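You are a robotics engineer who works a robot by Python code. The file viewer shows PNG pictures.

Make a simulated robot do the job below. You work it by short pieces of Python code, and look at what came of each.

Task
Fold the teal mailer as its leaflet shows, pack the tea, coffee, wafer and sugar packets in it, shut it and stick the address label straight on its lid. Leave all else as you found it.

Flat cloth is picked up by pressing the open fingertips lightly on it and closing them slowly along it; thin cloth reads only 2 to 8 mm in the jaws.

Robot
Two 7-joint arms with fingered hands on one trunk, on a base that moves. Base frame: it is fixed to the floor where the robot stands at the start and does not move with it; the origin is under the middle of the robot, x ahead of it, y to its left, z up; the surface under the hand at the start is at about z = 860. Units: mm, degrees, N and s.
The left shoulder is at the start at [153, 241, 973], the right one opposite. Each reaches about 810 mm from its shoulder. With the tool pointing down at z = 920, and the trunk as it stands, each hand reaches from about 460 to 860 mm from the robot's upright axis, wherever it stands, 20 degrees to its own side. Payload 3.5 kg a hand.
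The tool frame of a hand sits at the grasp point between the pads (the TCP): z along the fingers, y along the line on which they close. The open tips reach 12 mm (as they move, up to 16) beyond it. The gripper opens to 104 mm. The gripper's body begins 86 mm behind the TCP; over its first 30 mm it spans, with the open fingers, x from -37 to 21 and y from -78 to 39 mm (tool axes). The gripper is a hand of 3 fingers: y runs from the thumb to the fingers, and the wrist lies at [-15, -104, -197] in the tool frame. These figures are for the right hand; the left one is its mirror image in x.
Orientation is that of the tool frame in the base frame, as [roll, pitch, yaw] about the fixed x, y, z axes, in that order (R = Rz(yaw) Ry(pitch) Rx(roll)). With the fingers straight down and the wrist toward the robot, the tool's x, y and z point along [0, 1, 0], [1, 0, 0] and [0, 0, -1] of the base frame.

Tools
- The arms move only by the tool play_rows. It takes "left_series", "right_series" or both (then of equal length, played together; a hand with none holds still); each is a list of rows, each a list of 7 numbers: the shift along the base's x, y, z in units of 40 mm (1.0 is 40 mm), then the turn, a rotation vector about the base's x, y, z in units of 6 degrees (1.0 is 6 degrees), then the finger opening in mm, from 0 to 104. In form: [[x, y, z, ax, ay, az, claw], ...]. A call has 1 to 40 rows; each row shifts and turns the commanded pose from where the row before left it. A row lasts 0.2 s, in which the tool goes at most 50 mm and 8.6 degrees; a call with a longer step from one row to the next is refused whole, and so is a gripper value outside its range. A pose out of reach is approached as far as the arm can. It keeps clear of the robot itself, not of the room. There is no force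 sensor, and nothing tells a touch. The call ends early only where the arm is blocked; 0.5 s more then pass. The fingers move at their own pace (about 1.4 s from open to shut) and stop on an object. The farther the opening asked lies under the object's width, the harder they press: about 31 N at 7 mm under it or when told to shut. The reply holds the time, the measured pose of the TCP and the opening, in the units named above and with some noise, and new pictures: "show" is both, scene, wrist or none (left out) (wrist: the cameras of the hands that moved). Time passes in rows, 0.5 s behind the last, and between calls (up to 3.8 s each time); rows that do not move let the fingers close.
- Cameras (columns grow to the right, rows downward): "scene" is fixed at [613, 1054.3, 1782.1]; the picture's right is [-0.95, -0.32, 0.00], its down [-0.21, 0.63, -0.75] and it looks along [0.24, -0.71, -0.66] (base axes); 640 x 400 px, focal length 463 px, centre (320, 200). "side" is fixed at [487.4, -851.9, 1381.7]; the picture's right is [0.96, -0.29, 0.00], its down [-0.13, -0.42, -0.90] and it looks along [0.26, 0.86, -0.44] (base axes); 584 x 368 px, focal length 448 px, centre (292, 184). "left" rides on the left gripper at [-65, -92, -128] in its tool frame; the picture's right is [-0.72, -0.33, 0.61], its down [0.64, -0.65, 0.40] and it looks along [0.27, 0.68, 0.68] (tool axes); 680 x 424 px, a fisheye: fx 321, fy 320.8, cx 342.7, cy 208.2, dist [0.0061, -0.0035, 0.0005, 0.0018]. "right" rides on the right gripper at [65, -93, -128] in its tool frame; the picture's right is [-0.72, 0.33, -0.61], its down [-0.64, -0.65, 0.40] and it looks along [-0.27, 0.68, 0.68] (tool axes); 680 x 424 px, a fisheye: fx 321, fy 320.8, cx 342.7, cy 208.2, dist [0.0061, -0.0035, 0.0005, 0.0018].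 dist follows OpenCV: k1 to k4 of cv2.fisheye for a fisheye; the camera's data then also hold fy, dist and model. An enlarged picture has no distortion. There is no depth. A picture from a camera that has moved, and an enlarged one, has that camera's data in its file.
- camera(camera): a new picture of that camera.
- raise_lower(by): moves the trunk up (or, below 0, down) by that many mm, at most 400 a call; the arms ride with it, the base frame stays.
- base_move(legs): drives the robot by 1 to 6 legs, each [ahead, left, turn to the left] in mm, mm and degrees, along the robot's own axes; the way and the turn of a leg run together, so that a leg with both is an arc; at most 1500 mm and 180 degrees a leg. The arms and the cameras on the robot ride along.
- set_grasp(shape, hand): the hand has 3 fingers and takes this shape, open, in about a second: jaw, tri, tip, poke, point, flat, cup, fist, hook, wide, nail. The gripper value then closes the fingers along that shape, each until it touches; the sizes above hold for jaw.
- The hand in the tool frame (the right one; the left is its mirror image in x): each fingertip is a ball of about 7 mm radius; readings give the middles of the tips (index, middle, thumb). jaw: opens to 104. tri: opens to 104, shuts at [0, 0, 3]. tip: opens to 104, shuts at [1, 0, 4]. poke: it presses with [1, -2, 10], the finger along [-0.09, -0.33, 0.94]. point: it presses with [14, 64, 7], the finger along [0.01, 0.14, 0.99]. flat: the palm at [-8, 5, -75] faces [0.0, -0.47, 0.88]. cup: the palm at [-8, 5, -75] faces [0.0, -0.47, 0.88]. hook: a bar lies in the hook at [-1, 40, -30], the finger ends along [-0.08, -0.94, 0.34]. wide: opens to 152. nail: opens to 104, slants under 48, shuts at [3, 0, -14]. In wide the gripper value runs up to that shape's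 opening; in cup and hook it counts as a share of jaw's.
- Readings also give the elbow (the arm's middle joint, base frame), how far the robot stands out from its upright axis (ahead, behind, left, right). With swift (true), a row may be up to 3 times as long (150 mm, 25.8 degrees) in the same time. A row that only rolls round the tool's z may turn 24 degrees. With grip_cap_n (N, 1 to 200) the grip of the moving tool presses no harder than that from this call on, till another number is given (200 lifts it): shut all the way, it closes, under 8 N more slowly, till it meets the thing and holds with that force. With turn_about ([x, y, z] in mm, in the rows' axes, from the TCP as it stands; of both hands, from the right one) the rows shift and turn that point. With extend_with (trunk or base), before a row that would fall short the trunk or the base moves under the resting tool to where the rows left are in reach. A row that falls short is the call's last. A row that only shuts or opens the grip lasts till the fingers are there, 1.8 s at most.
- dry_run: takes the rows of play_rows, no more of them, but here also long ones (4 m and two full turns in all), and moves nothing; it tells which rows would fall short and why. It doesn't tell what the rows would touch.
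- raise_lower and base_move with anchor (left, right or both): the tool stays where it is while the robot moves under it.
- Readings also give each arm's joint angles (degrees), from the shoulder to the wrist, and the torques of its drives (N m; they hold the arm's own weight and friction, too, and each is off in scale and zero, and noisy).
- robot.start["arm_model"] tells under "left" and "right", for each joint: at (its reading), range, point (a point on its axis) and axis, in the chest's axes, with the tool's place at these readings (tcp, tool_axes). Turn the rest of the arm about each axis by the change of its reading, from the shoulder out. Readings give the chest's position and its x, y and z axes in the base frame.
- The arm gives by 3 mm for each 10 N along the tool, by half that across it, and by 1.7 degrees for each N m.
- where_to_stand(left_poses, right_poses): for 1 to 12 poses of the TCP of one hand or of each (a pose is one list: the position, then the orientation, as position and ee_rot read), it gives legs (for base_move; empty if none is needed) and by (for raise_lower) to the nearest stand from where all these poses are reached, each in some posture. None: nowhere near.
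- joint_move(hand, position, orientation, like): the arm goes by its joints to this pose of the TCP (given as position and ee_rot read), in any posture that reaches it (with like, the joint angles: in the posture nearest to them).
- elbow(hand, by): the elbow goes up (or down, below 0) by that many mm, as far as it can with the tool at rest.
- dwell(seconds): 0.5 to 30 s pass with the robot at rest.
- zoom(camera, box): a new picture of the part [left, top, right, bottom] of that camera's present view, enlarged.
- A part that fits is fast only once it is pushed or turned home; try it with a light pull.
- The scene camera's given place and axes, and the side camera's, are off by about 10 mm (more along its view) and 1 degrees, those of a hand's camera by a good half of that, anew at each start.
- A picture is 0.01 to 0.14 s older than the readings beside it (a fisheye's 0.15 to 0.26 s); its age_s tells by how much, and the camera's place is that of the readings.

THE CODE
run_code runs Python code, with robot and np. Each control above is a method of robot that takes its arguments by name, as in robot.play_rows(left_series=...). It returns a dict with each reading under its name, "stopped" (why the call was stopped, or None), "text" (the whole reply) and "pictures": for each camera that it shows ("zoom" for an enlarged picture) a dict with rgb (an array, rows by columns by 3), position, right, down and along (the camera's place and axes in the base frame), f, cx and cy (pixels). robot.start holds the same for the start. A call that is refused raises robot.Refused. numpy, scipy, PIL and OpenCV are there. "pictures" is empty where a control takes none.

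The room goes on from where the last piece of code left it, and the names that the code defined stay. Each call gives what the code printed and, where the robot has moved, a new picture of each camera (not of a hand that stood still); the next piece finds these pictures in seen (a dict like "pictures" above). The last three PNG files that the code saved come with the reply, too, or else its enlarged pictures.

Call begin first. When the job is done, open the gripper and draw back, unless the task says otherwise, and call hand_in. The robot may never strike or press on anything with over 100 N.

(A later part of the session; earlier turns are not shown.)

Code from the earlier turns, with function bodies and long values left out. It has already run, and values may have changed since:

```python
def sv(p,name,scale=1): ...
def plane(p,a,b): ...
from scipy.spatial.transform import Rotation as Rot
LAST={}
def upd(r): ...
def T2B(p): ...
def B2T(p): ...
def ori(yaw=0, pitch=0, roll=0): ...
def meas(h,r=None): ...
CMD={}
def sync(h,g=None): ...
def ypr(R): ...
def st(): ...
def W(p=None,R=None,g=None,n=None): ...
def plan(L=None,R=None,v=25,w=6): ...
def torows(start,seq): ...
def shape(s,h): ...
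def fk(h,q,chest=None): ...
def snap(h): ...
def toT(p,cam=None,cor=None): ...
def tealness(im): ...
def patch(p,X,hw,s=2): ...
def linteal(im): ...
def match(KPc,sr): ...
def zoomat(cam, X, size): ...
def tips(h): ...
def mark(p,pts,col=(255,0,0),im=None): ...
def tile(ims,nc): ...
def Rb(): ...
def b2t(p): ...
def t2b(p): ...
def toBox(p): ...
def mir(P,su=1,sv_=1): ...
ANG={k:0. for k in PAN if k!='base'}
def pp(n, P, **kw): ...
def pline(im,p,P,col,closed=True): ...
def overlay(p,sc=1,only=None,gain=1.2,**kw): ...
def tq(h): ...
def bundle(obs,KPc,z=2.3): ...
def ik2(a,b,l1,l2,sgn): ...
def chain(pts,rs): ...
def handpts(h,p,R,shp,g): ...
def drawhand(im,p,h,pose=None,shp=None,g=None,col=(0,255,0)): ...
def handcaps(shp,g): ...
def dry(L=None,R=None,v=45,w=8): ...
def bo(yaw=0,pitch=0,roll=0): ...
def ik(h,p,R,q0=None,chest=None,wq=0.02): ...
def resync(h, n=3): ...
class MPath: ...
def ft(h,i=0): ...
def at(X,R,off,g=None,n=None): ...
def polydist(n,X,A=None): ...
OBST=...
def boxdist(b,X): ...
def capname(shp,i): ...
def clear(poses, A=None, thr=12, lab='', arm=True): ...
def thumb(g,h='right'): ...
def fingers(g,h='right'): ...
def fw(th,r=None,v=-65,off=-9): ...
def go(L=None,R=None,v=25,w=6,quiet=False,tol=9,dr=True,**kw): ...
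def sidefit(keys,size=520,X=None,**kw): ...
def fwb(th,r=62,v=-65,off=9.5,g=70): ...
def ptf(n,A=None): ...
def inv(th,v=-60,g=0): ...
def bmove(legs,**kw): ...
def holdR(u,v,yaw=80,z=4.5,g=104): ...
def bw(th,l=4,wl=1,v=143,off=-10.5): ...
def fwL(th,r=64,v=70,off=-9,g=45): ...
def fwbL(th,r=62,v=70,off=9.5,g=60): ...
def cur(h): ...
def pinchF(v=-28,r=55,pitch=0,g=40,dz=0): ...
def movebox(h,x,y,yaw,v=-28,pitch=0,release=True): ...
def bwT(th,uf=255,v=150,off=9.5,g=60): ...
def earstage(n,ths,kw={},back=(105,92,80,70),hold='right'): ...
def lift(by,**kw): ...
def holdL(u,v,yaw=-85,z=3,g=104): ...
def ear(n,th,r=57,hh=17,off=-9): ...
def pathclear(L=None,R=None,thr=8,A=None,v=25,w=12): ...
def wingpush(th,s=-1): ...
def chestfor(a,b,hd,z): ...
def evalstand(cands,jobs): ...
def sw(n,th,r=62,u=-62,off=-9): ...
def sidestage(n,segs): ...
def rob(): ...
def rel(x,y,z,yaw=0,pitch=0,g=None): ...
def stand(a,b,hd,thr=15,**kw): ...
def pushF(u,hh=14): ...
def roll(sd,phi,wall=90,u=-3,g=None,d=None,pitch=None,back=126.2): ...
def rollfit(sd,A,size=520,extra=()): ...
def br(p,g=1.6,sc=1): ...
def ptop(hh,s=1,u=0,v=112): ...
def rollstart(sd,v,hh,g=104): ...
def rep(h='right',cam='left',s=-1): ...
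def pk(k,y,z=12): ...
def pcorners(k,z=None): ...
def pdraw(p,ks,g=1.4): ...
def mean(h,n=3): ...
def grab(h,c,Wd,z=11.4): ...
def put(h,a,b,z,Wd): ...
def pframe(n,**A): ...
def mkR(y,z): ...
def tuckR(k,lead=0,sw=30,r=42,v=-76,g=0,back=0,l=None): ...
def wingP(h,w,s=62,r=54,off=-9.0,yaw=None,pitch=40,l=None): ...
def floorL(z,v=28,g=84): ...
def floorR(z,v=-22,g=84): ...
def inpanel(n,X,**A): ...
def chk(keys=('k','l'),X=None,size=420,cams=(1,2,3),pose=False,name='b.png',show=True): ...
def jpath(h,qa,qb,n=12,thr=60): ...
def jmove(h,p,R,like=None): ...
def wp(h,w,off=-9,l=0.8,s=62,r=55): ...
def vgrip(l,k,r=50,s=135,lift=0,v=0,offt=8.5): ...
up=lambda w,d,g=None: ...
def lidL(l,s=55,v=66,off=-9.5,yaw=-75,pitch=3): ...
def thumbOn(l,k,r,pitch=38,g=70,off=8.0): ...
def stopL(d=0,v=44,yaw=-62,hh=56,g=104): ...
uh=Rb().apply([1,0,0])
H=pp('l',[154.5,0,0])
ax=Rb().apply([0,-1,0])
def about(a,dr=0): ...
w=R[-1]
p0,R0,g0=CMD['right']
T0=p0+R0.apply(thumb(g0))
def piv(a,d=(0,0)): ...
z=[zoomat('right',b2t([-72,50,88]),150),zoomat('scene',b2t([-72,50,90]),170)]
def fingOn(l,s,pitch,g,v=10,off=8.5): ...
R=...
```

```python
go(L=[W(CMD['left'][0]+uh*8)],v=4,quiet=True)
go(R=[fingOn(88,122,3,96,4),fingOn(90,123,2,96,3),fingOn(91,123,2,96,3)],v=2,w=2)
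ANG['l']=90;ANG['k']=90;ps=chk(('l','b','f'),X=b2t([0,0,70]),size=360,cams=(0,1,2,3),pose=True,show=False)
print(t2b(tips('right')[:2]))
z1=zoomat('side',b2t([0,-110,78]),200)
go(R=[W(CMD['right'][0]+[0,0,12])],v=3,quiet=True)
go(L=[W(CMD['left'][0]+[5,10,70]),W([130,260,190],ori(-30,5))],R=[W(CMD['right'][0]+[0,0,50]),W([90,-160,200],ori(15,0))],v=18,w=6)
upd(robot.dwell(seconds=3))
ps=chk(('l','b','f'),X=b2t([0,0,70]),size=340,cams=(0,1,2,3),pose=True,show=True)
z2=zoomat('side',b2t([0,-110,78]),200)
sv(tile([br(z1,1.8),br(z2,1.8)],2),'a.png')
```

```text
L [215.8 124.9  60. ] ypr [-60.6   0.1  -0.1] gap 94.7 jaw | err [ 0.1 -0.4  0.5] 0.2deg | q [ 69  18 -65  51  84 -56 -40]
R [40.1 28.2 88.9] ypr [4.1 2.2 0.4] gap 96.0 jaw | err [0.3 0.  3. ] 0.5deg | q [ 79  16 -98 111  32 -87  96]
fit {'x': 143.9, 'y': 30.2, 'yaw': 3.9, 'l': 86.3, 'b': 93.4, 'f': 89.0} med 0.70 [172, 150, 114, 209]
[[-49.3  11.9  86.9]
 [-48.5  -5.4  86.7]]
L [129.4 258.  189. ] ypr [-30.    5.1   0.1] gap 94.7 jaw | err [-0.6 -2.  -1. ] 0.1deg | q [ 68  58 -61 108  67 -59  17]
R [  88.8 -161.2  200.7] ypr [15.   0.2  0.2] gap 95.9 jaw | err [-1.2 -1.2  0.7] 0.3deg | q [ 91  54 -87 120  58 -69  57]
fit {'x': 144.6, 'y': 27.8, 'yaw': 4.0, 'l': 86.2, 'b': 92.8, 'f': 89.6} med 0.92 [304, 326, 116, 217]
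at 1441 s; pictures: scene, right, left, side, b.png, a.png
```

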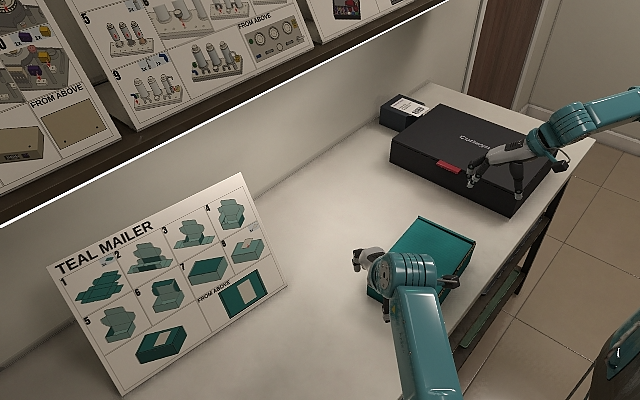

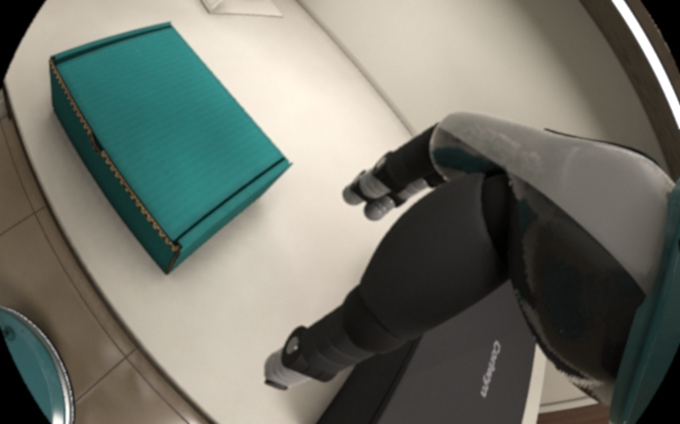

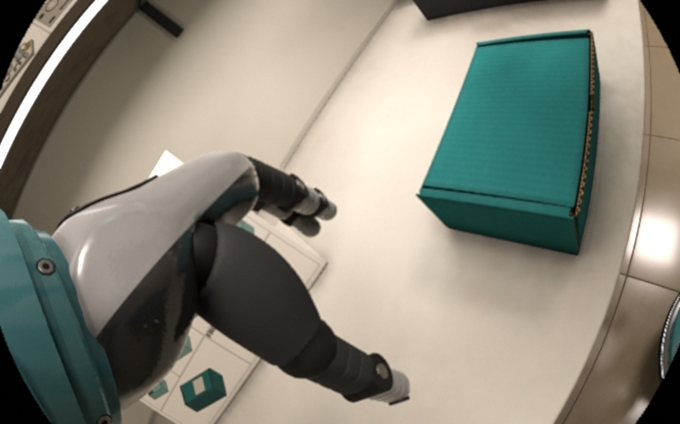

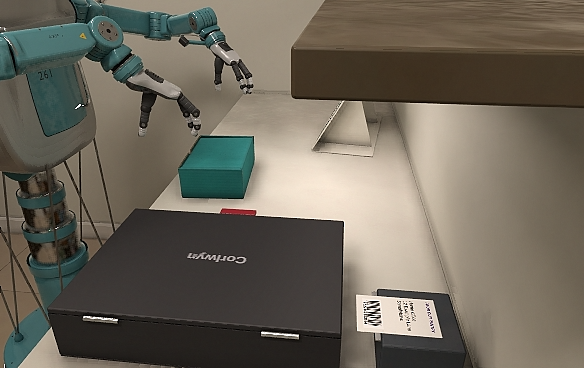

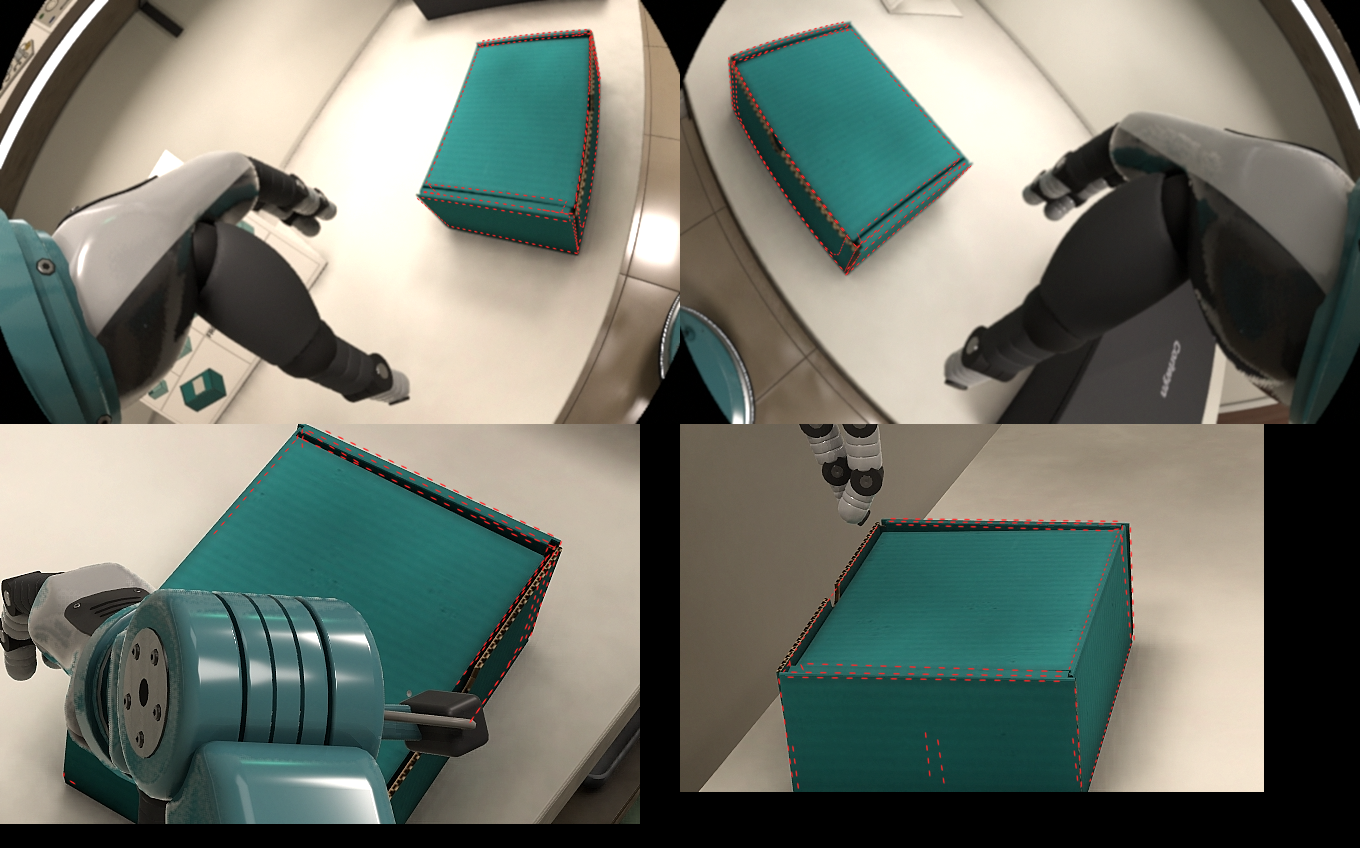

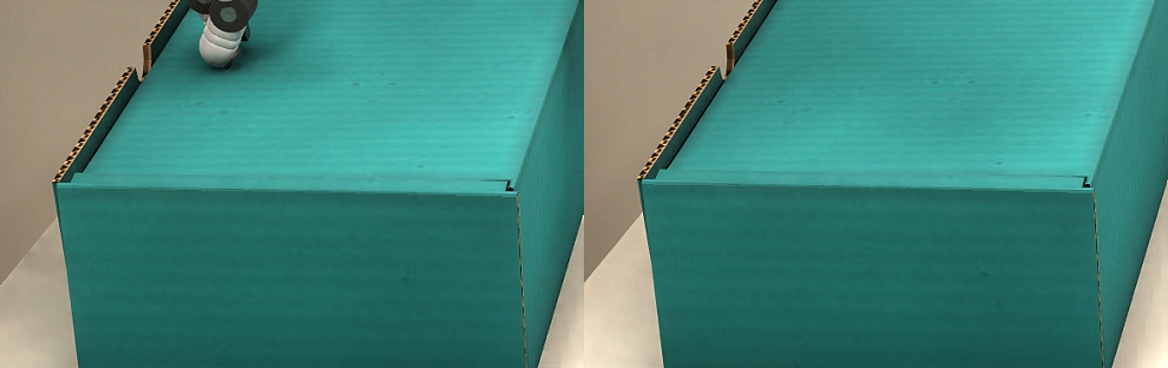

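```python
LC=np.array([553,-542,74.])
jobs={'right':[W([505,-542,150],ori(90)),W([505,-542,77],ori(90)),W([505,-570,74],ori(90,65))],'left':[W([400,-680,130],ori(45,20)),W([505,-542,77],ori(90))]}
cands=[(a,b,hd,z) for a,b,hd in[(100,-1240,75),(130,-1240,85),(170,-1240,90),(170,-1240,75)] for z in(405,300,220)]
evalstand(cands,jobs)
for c in cands:
    ch=chestfor(*c);w=jobs['right'][1];q,e=ik('right',w['p'],w['R'],np.array([60,30,-45,70,50,-70,0.]),ch,wq=.05);J=fk('right',q,ch)[2];print(c,q.round(),J[[1,3,5]].round().tolist())
print('front');evalstand([(-335,b,hd,z) for b,hd in[(-450,25),(-400,40)] for z in(300,200,130)],{'right':[W([505,-542,77],ori(90)),W([505,-542,77],ori(90,0,-25))]})
z=[zoomat(c,b2t([0,0,80]),260) for c in('left','right')]
sv(tile([br(x,1.6) for x in z],2),'a.png')
```

```text
(100, -1240, 75, 405) r:X35,X45,X12 l:16j2,X156
(100, -1240, 75, 300) r:X13,X12,25j2 l:20j2,X122
(100, -1240, 75, 220) r:X3,15j4,42j2 l:21j2,X104
(130, -1240, 85, 405) r:X2,X10,30j4 l:7j2,X176
(130, -1240, 85, 300) r:32j4,33j4,26j7 l:11j2,X145
(130, -1240, 85, 220) r:41j4,47j4,43j4 l:12j2,X129
(170, -1240, 90, 405) r:31j4,21j4,43j4 l:8j2,X171
(170, -1240, 90, 300) r:47j4,48j4,34j7 l:12j2,X142
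(170, -1240, 90, 220) r:39j6,47j6,35j4 l:12j2,X127
(170, -1240, 75, 405) r:X25,X34,2j4 l:30j2,X113
(170, -1240, 75, 300) r:X3,X2,37j2 l:33j2,X80
(170, -1240, 75, 220) r:20j4,29j4,31j2 l:33j2,X63
(100, -1240, 75, 405) [ 77.   4. -43.  11.  50. -35. -14.] [[345.0, -1254.0, 403.0], [424.0, -970.0, 331.0], [496.0, -708.0, 264.0]]
(100, -1240, 75, 300) [ 93.   5. -43.  12.  51. -53. -14.] [[353.0, -1224.0, 297.0], [438.0, -933.0, 281.0], [514.0, -664.0, 269.0]]
(100, -1240, 75, 220) [100.  12. -43.  31.  49. -70.  -4.] [[361.0, -1195.0, 215.0], [478.0, -916.0, 210.0], [520.0, -647.0, 274.0]]
(130, -1240, 85, 405) [ 77.  13. -42.  12.  52. -43. -14.] [[374.0, -1211.0, 403.0], [448.0, -925.0, 334.0], [515.0, -661.0, 272.0]]
(130, -1240, 85, 300) [ 80.  26. -41.  48.  47. -68.   4.] [[377.0, -1180.0, 297.0], [516.0, -922.0, 222.0], [520.0, -647.0, 274.0]]
(130, -1240, 85, 220) [ 88.  31. -38.  62.  47. -81.   9.] [[379.0, -1151.0, 215.0], [541.0, -901.0, 159.0], [520.0, -646.0, 274.0]]
(170, -1240, 90, 405) [ 69.  24. -43.  37.  46. -53.   4.] [[410.0, -1190.0, 403.0], [513.0, -926.0, 296.0], [520.0, -647.0, 274.0]]
(170, -1240, 90, 300) [ 74.  33. -39.  63.  44. -73.  13.] [[410.0, -1159.0, 297.0], [561.0, -914.0, 201.0], [520.0, -646.0, 274.0]]
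(170, -1240, 90, 220) [ 83.  37. -36.  74.  46. -86.  16.] [[410.0, -1129.0, 215.0], [578.0, -887.0, 143.0], [520.0, -646.0, 274.0]]
(170, -1240, 75, 405) [ 77.  -1. -46.  12.  46. -37.  -6.] [[415.0, -1254.0, 403.0], [464.0, -963.0, 332.0], [508.0, -695.0, 266.0]]
(170, -1240, 75, 300) [ 93.  -1. -46.  14.  48. -56.  -5.] [[423.0, -1224.0, 297.0], [479.0, -927.0, 279.0], [519.0, -650.0, 273.0]]
(170, -1240, 75, 220) [ 96.   9. -45.  44.  45. -75.   8.] [[431.0, -1195.0, 215.0], [537.0, -913.0, 189.0], [520.0, -647.0, 274.0]]
front
(-335, -450, 25, 300) r:X60,X9
(-335, -450, 25, 200) r:X42,24j4
(-335, -450, 25, 130) r:X35,32j6
(-335, -400, 40, 300) r:X40,23j4
(-335, -400, 40, 200) r:X29,37j4
(-335, -400, 40, 130) r:X27,28j6
at 1443 s; pictures: a.png
```

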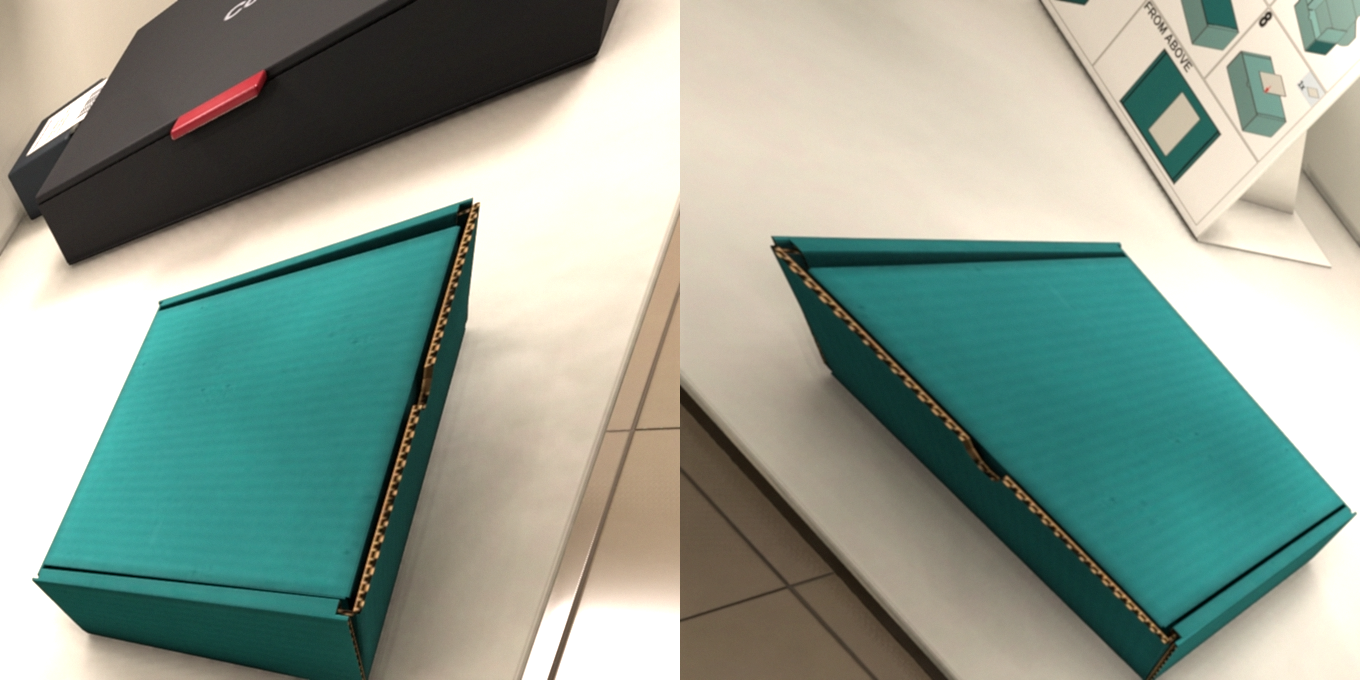

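```python
L=[rel(460,230,240,-10,0,80)];R=[rel(480,-150,240,10,0,80)]
pathclear(L,R,thr=20);go(L=L,R=R,v=30,w=7,quiet=True)
stand(-440,-600,0);stand(-440,-1270,0);stand(-440,-1270,88)
lift(-60)
go(L=[rel(500,120,190,-10,5,80)],R=[rel(540,-200,170,0,0,96)],v=30,w=7)
for i in range(2):
    r=upd(robot.elbow(hand='right',by=-120));print(r['stopped'],LAST['right_joint angles'],LAST['stands out'])
```

```text
base None [-434.3 -585.3] 0.8 chest [-404.8 -584.   403.4]
base None [ -431.6 -1279.5] 1.4 chest [ -399.4 -1279.2   402.1]
base None [ -440.3 -1268.9] 89.1 chest [ -439.4 -1238.9   402.3]
trunk None [ -438.4 -1224.4   342.9]
L [-546.9 -765.8  190. ] ypr [79.3  4.9 -0.1] gap 81.6 jaw | err [4.6 1.1 0. ] 0.3deg | q [  72   32  -52  121   43 -100   55]
R [-232.8 -732.6  165.3] ypr [89.  -0.2 -0.1] gap 95.2 jaw | err [-2.  -0.  -4.7] 0.2deg | q [ 75  44 -56 112  49 -92  55]
None [51.5, 16.7, -18.4, 112.2, 19.5, -112.8, 25.0] [616.0, 240.0, 457.0, 383.0]
None [50.1, 11.5, -14.0, 112.3, 13.6, -114.6, 18.9] [615.0, 240.0, 457.0, 353.0]
at 1464 s; pictures: scene, right, left, side
```

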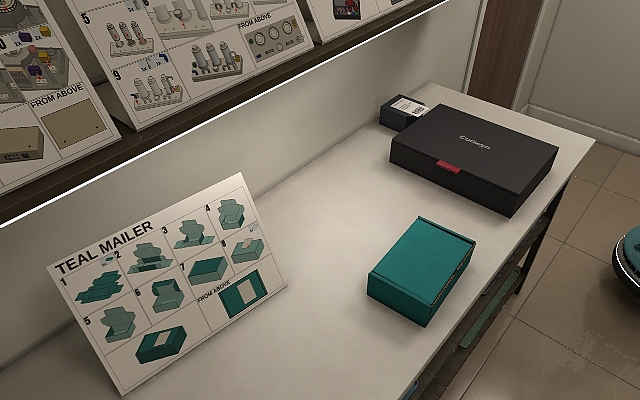

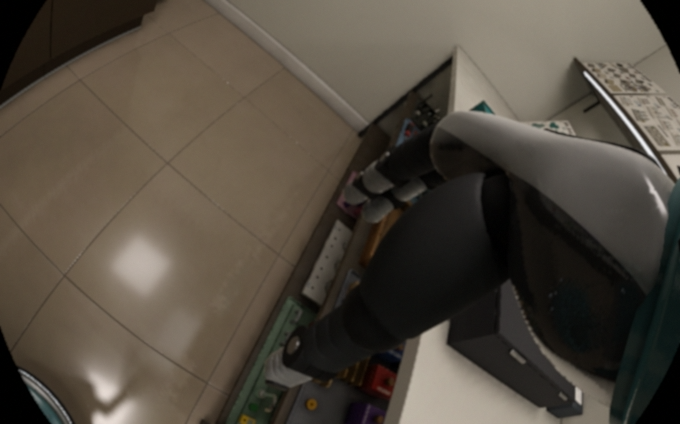

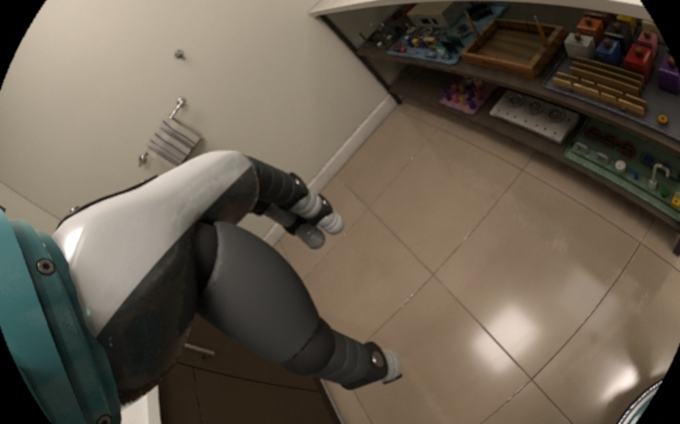

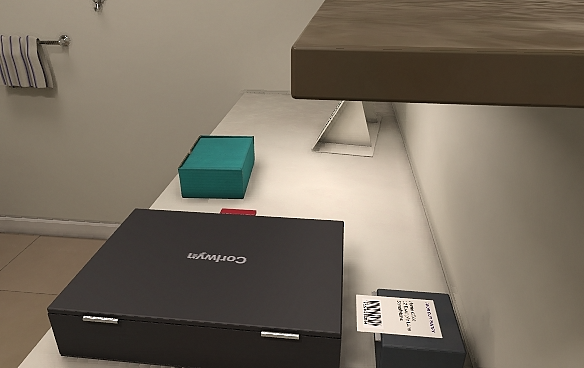

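```python
print(B2T(LAST['right_elbow']),B2T(LAST['left_elbow']))
stand(-100,-1265,89);stand(165,-1245,89)
resync('left',2);resync('right',2);st();print(B2T(LAST['right_elbow']),LAST['stands out'])
OBST['case']=(np.array([68.,-612,0]),np.array([478.,-316,91]));OBST['disp']=(np.array([520.,-600,0]),np.array([655.,-485,75]))
R=[W([470,-660,150],ori(85,15))]
pathclear(None,R,thr=25);go(R=R,v=20,w=5);print(B2T(LAST['right_elbow']))
z=[zoomat('right',[530,-545,74],150),zoomat('left',[530,-545,74],170)]
sv(tile([br(x,1.2) for x in z],2),'a.png')
```

```text
[-144.5 -985.2  136.8] [-818.3 -950.8  238. ]
base None [ -101.  -1263.2] 89.2 chest [ -101.7 -1217.1   342.5]
base None [  159.5 -1245.7] 89.4 chest [  161.1 -1199.7   342.4]
L [  51.4 -742.1  189.7] ypr [79.5  4.9 -0.2] gap 81.6 jaw | err [0.  0.  0.1] 0.0deg | q [  72   33  -52  122   43 -100   55]
R [ 367.1 -709.   165.8] ypr [89.3 -0.  -0.2] gap 95.2 jaw | err [-0. -0.  0.] 0.0deg | q [  50   12  -14  112   14 -115   19]
[ 460.  -960.6  141.8] [615.0, 240.0, 457.0, 353.0]
0 R IK e=0 q=[48, 14, -12, 113, 14, -110, 18]
L [  51.2 -742.1  189.6] ypr [79.5  4.9 -0.2] gap 81.6 jaw | err [-0.2  0.  -0.1] 0.0deg | q [  72   33  -52  122   43 -100   55]
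R [ 470.2 -660.3  150.3] ypr [85.  15.   0.3] gap 95.2 jaw | err [ 0.2 -0.3  0.3] 0.3deg | q [ 40  21  -3 111  15 -90  13]
[  508.6 -1007.3   116.9]
at 1472 s; pictures: scene, right, left, side, a.png
```

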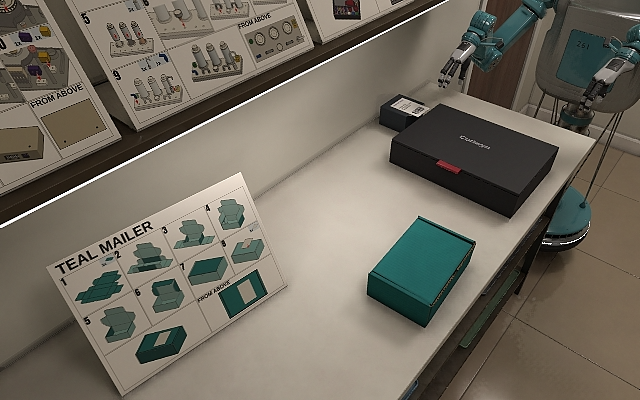

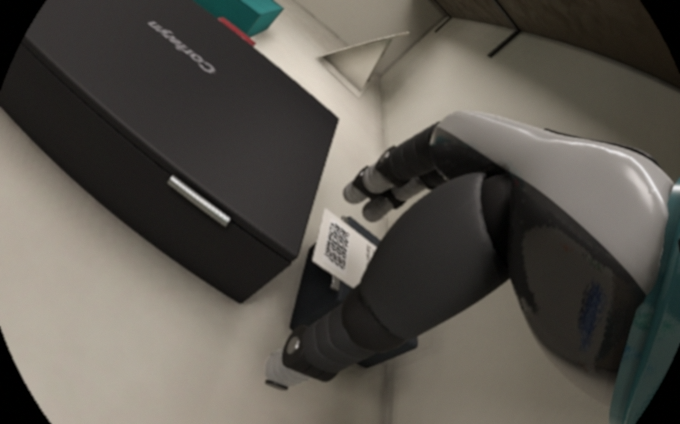

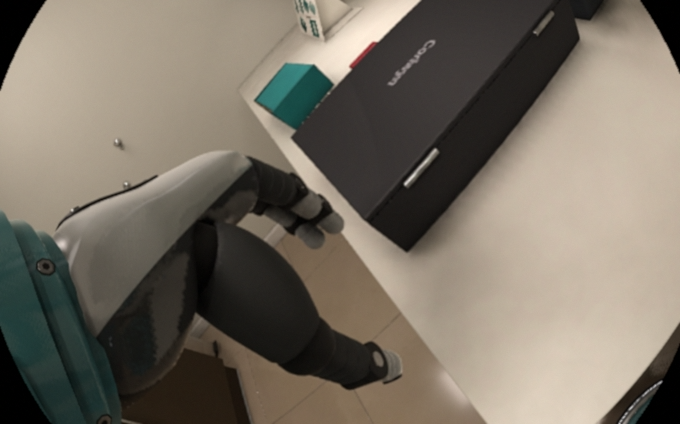

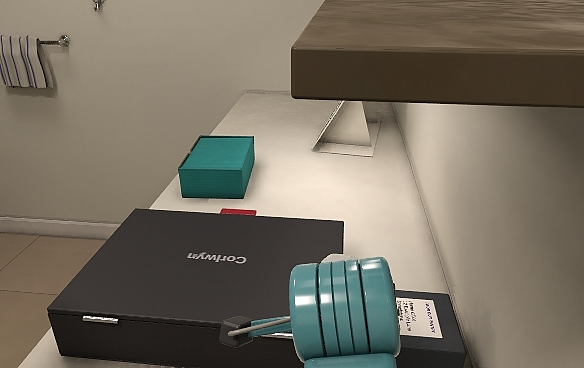

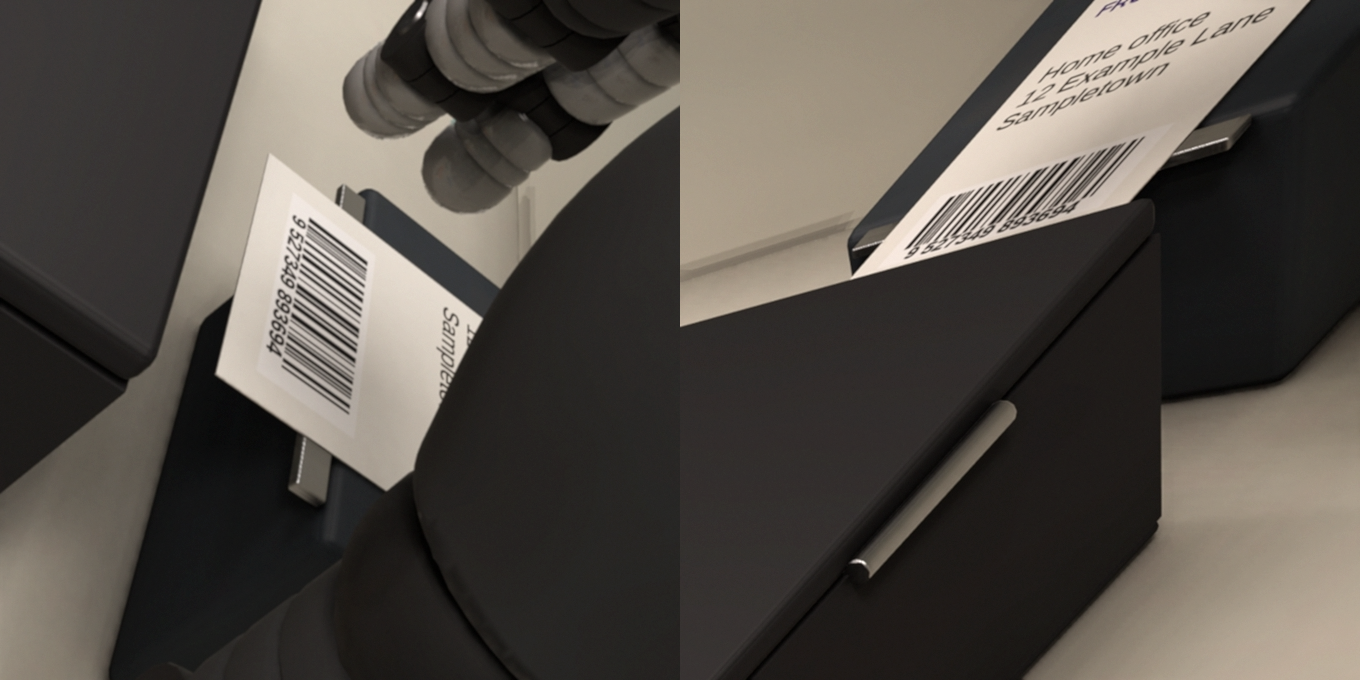

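```python
def fAt(a,b,h,g=96,yaw=90): return at([a,b,h],ori(yaw,0),fingers(g),g)
L=[W([200,-700,230],ori(50,15))]
R=[fAt(550,-588,120),fAt(550,-588,92)]
pathclear(L,R,thr=12);go(L=L,R=R,v=20,w=5);print(B2T(LAST['right_elbow']))
for hh in(87,85,83,81,79,77):
    go(R=[fAt(550,-588,hh)],v=2,quiet=True);m=mean('right',1);print(hh,(m-CMD['right'][0]).round(1),tips('right')[:2].round(1).tolist(),tq('right')[[0,1,3]].round(1))
    if (m-CMD['right'][0])[2]>4: break
z=[zoomat('right',[545,-585,74],120),zoomat('scene',[545,-560,74],170),zoomat('left',[535,-560,74],170)]
sv(tile([br(x,1.3) for x in z],2),'a.png')
go(R=[fAt(550,-588,95)],v=4,quiet=True)
```

```text
8 R-disp:I3=10,M3=10
L [ 201.2 -702.5  228.3] ypr [50.  15.1  0.3] gap 81.6 jaw | err [ 1.2 -2.5 -1.7] 0.3deg | q [ 77  16 -54 102  46 -78  31]
R [ 546.5 -640.8   94.8] ypr [90.  -0.1  0.2] gap 95.2 jaw | err [-1.   2.1 -0.8] 0.2deg | q [ 48  27  -1  84  27 -88  -2]
[ 538.6 -987.   155.5]
87 [0.9 1.6 0.8] [[542.0, -585.6, 87.6], [558.8, -585.9, 86.6]] [11.4  5.6  6.4]
85 [-0.4  2.3  0.9] [[540.7, -584.9, 85.7], [557.5, -585.2, 84.7]] [11.   4.6  6.4]
83 [-0.5  0.8 -0.2] [[540.6, -586.4, 82.5], [557.4, -586.7, 81.7]] [11.  5.  6.]
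81 [-0.7  0.8  2.6] [[540.6, -586.3, 83.6], [557.9, -587.0, 83.7]] [9.2 4.4 5.2]
79 [0.1 0.7 3.3] [[541.3, -586.4, 82.7], [558.6, -587.0, 82.8]] [8.2 4.  4.2]
77 [0.3 0.6 4.9] [[541.4, -586.5, 82.6], [558.7, -587.2, 82.6]] [7.2 3.9 3.2]
at 1482 s; pictures: scene, right, left, side, a.png
```

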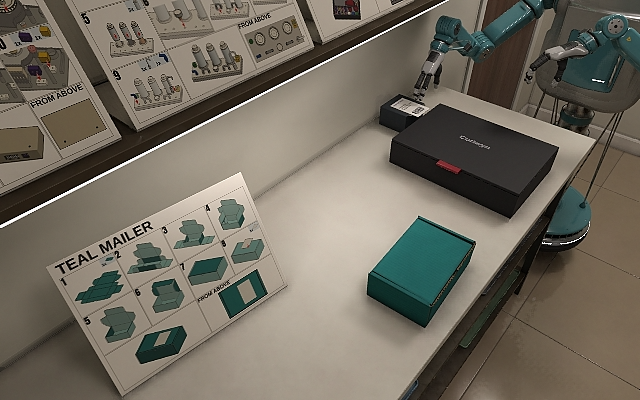

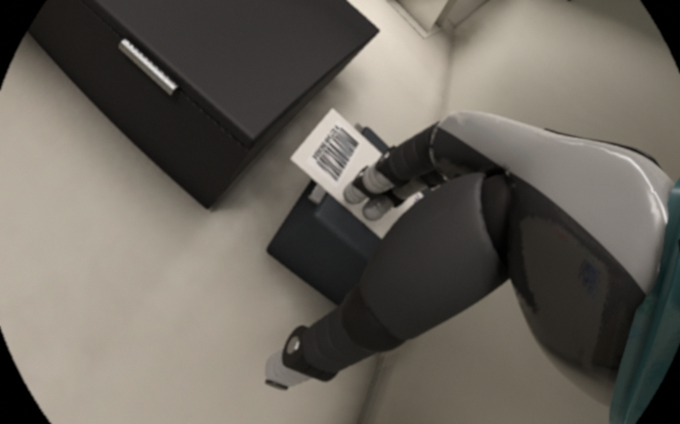

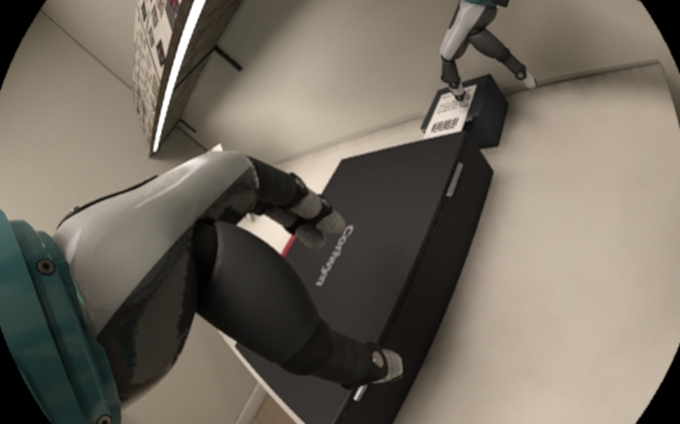

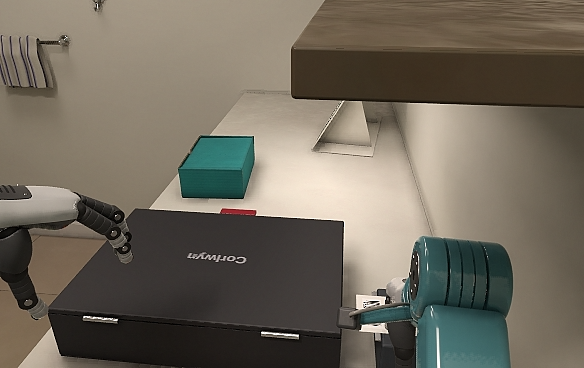

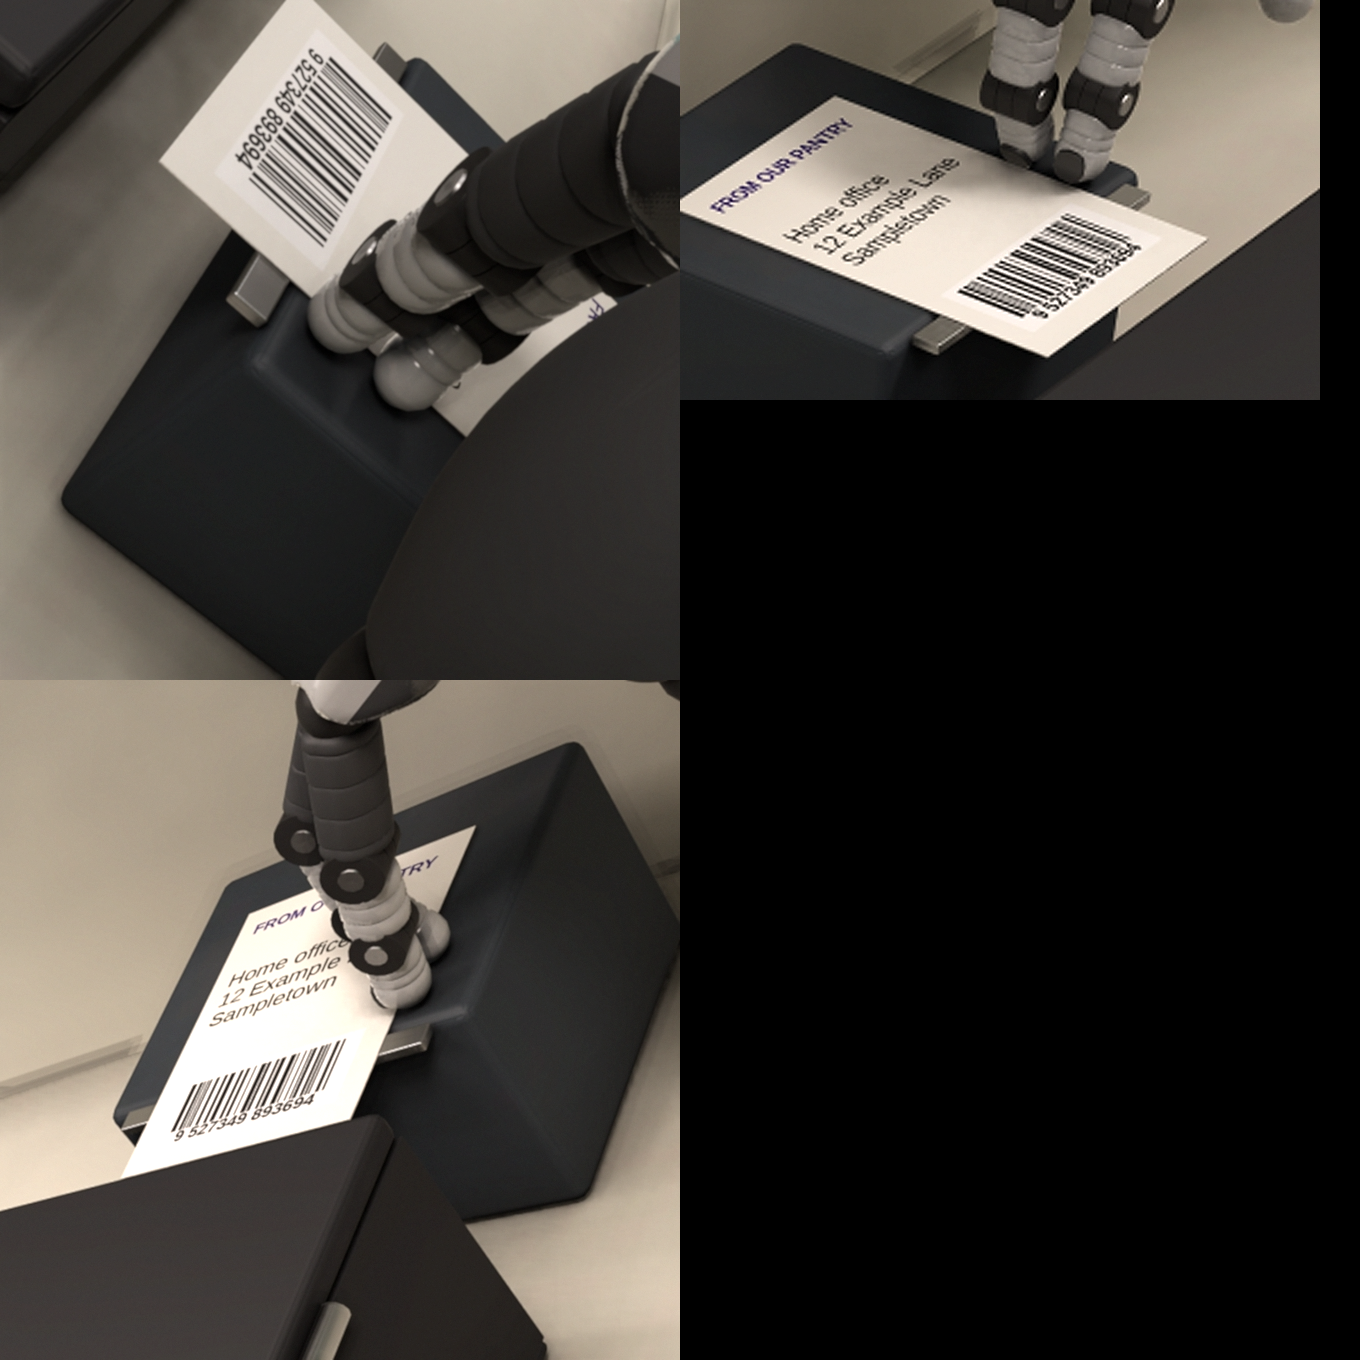

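```python
R=[fAt(550,-588,105),fAt(497,-545,108),fAt(497,-545,90)]
pathclear(None,R,thr=6);go(R=R,v=12,quiet=True)
e=mean('right',2)-CMD['right'][0];print(e,tips('right').round(1))
za=[zoomat('scene',[545,-545,74],170),zoomat('right',[520,-545,74],130)]
go(R=[fAt(497-e[0],-545,85),fAt(497-e[0],-545,80-e[2])],v=2,quiet=True);m=mean('right',2);print(m-CMD['right'][0],tips('right').round(1))
zb=[zoomat('scene',[545,-545,74],170),zoomat('right',[520,-545,74],130)]
sv(tile([br(x,1.2) for x in za+zb],2),'a.png')
go(R=[fAt(497,-545,95)],v=3,quiet=True)
```

```text
4 R-case:I3=3
[-0.1 -0.9 -0.4] [[ 488.  -545.2   89.4]
 [ 505.3 -545.8   89.3]
 [ 494.1 -656.8   90.9]]
[0.1 2.5 2.5] [[ 488.3 -541.6   83.2]
 [ 506.3 -542.7   83. ]
 [ 494.4 -653.2   83.4]]
at 1489 s; pictures: scene, right, side, a.png
```

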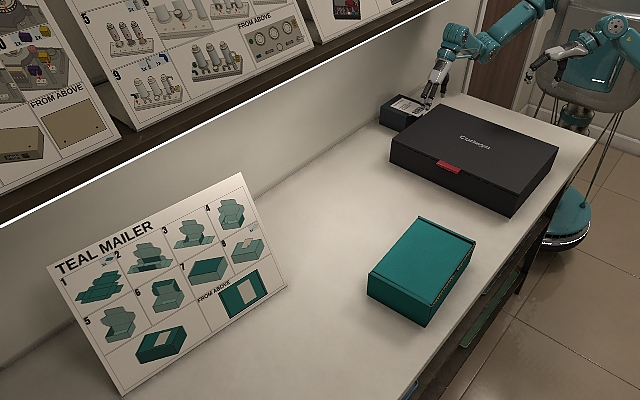

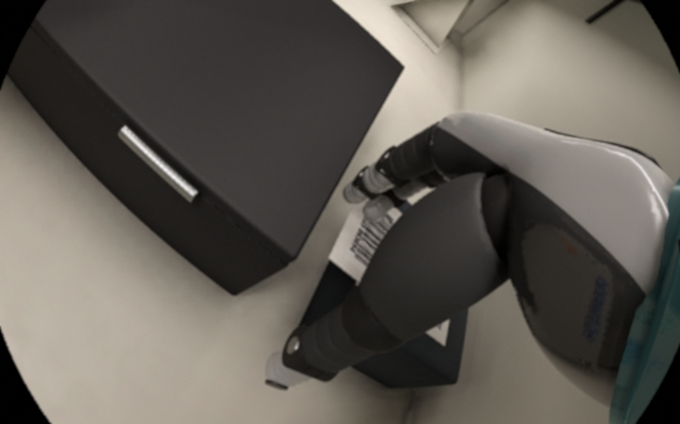

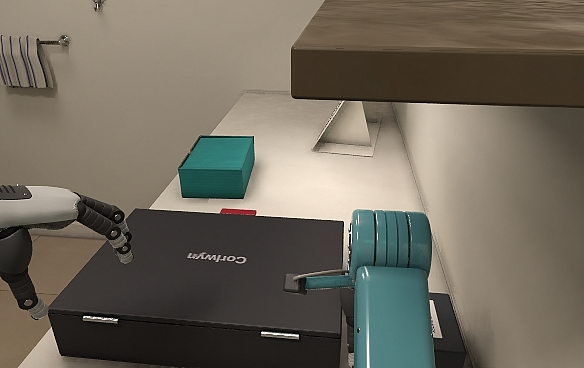

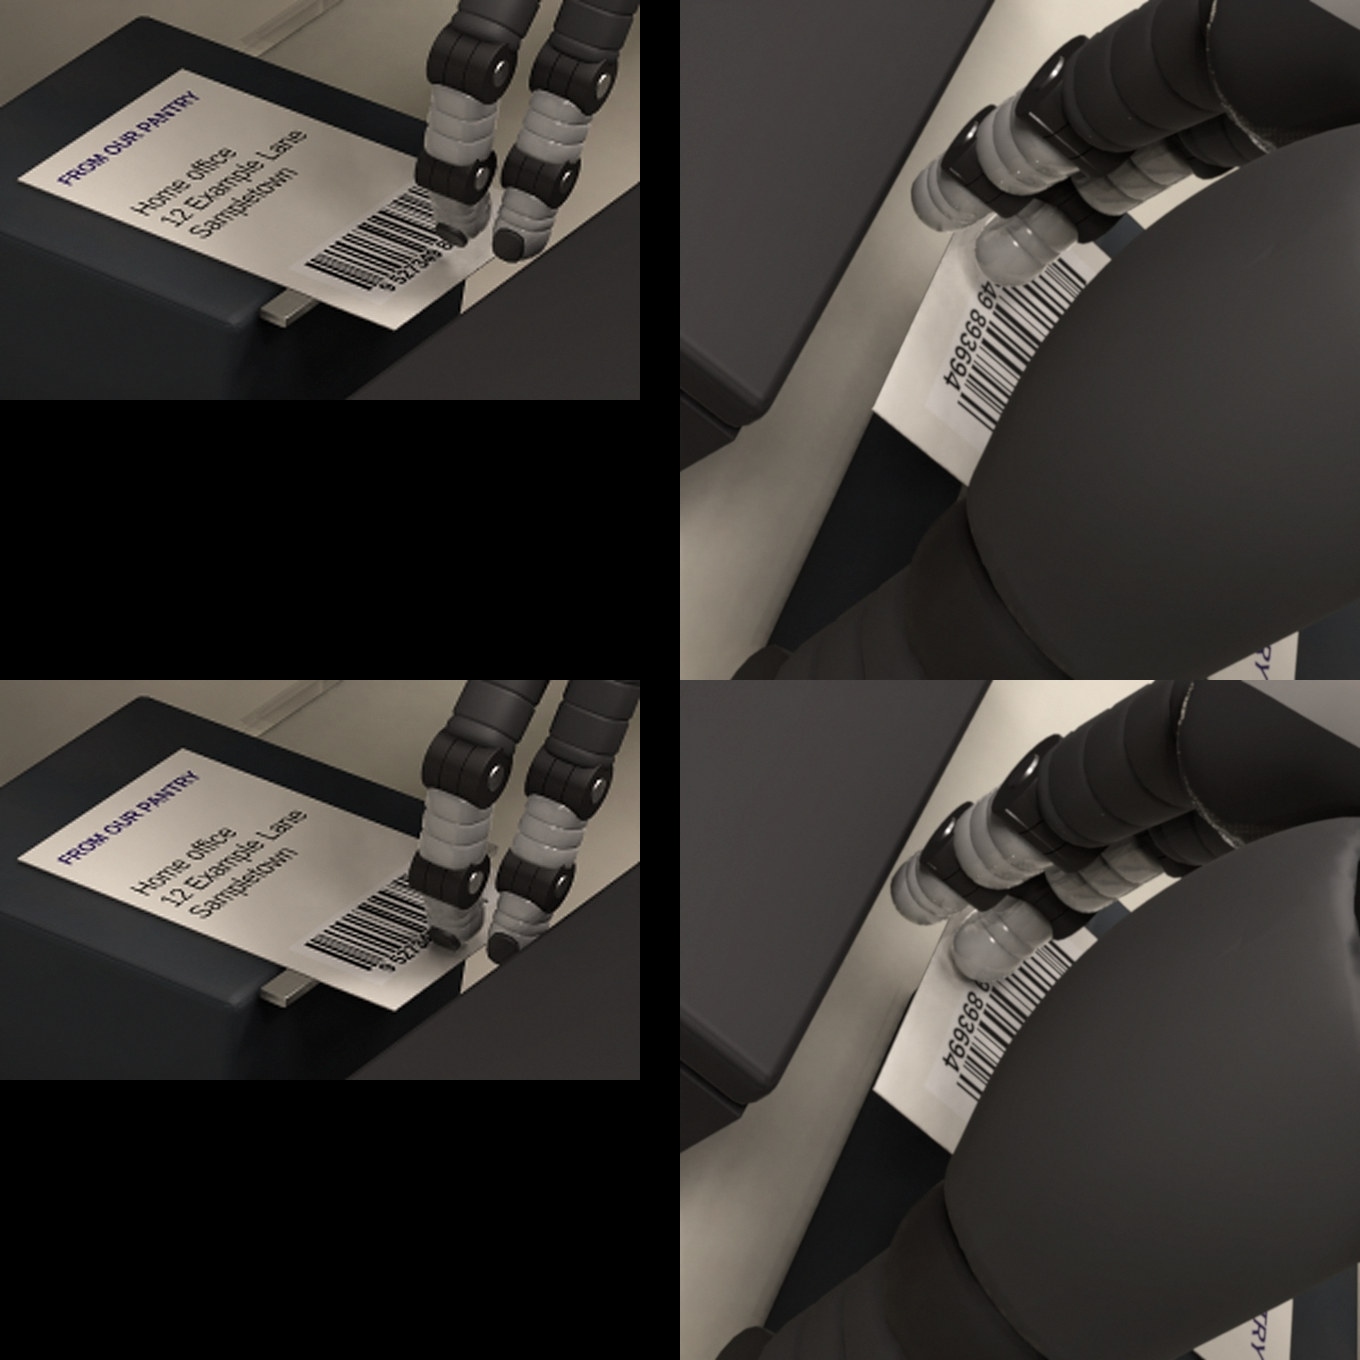

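```python
def eg(a,h,g=90,b=-542,yaw=90): return W([a,b,h+3.5],ori(yaw,0),g)
R=[W(CMD['right'][0]+[0,0,25]),eg(499,120),eg(499,92)]
pathclear(None,R,thr=6);go(R=R,v=12,quiet=True)
e=mean('right',2)-CMD['right'][0];print(e,tips('right').round(1),B2T(LAST['right_elbow']))
go(R=[eg(499-e[0],84,b=-542-e[1]),eg(499-e[0],76-e[2],b=-542-e[1])],v=3,quiet=True);m=mean('right',2);print(m-CMD['right'][0],tips('right').round(1))
z=[zoomat('scene',[510,-530,76],130),zoomat('right',[505,-540,76],120),zoomat('left',[510,-545,76],150)]
sv(tile([mark(x,tips('right'),im=br(x,1.3).copy()) for x in z],2),'a.png')
```

```text
[0.4 2.2 0.8] [[ 493.4 -487.6   92.4]
 [ 510.4 -486.8   93.6]
 [ 499.3 -592.8   93.5]] [ 487.6 -913.1  225.5]
[ 0.5 -0.6 -1.3] [[ 493.1 -492.7   73.5]
 [ 510.1 -491.9   74.7]
 [ 499.  -597.9   74.6]]
at 1496 s; pictures: scene, right, side, a.png
```

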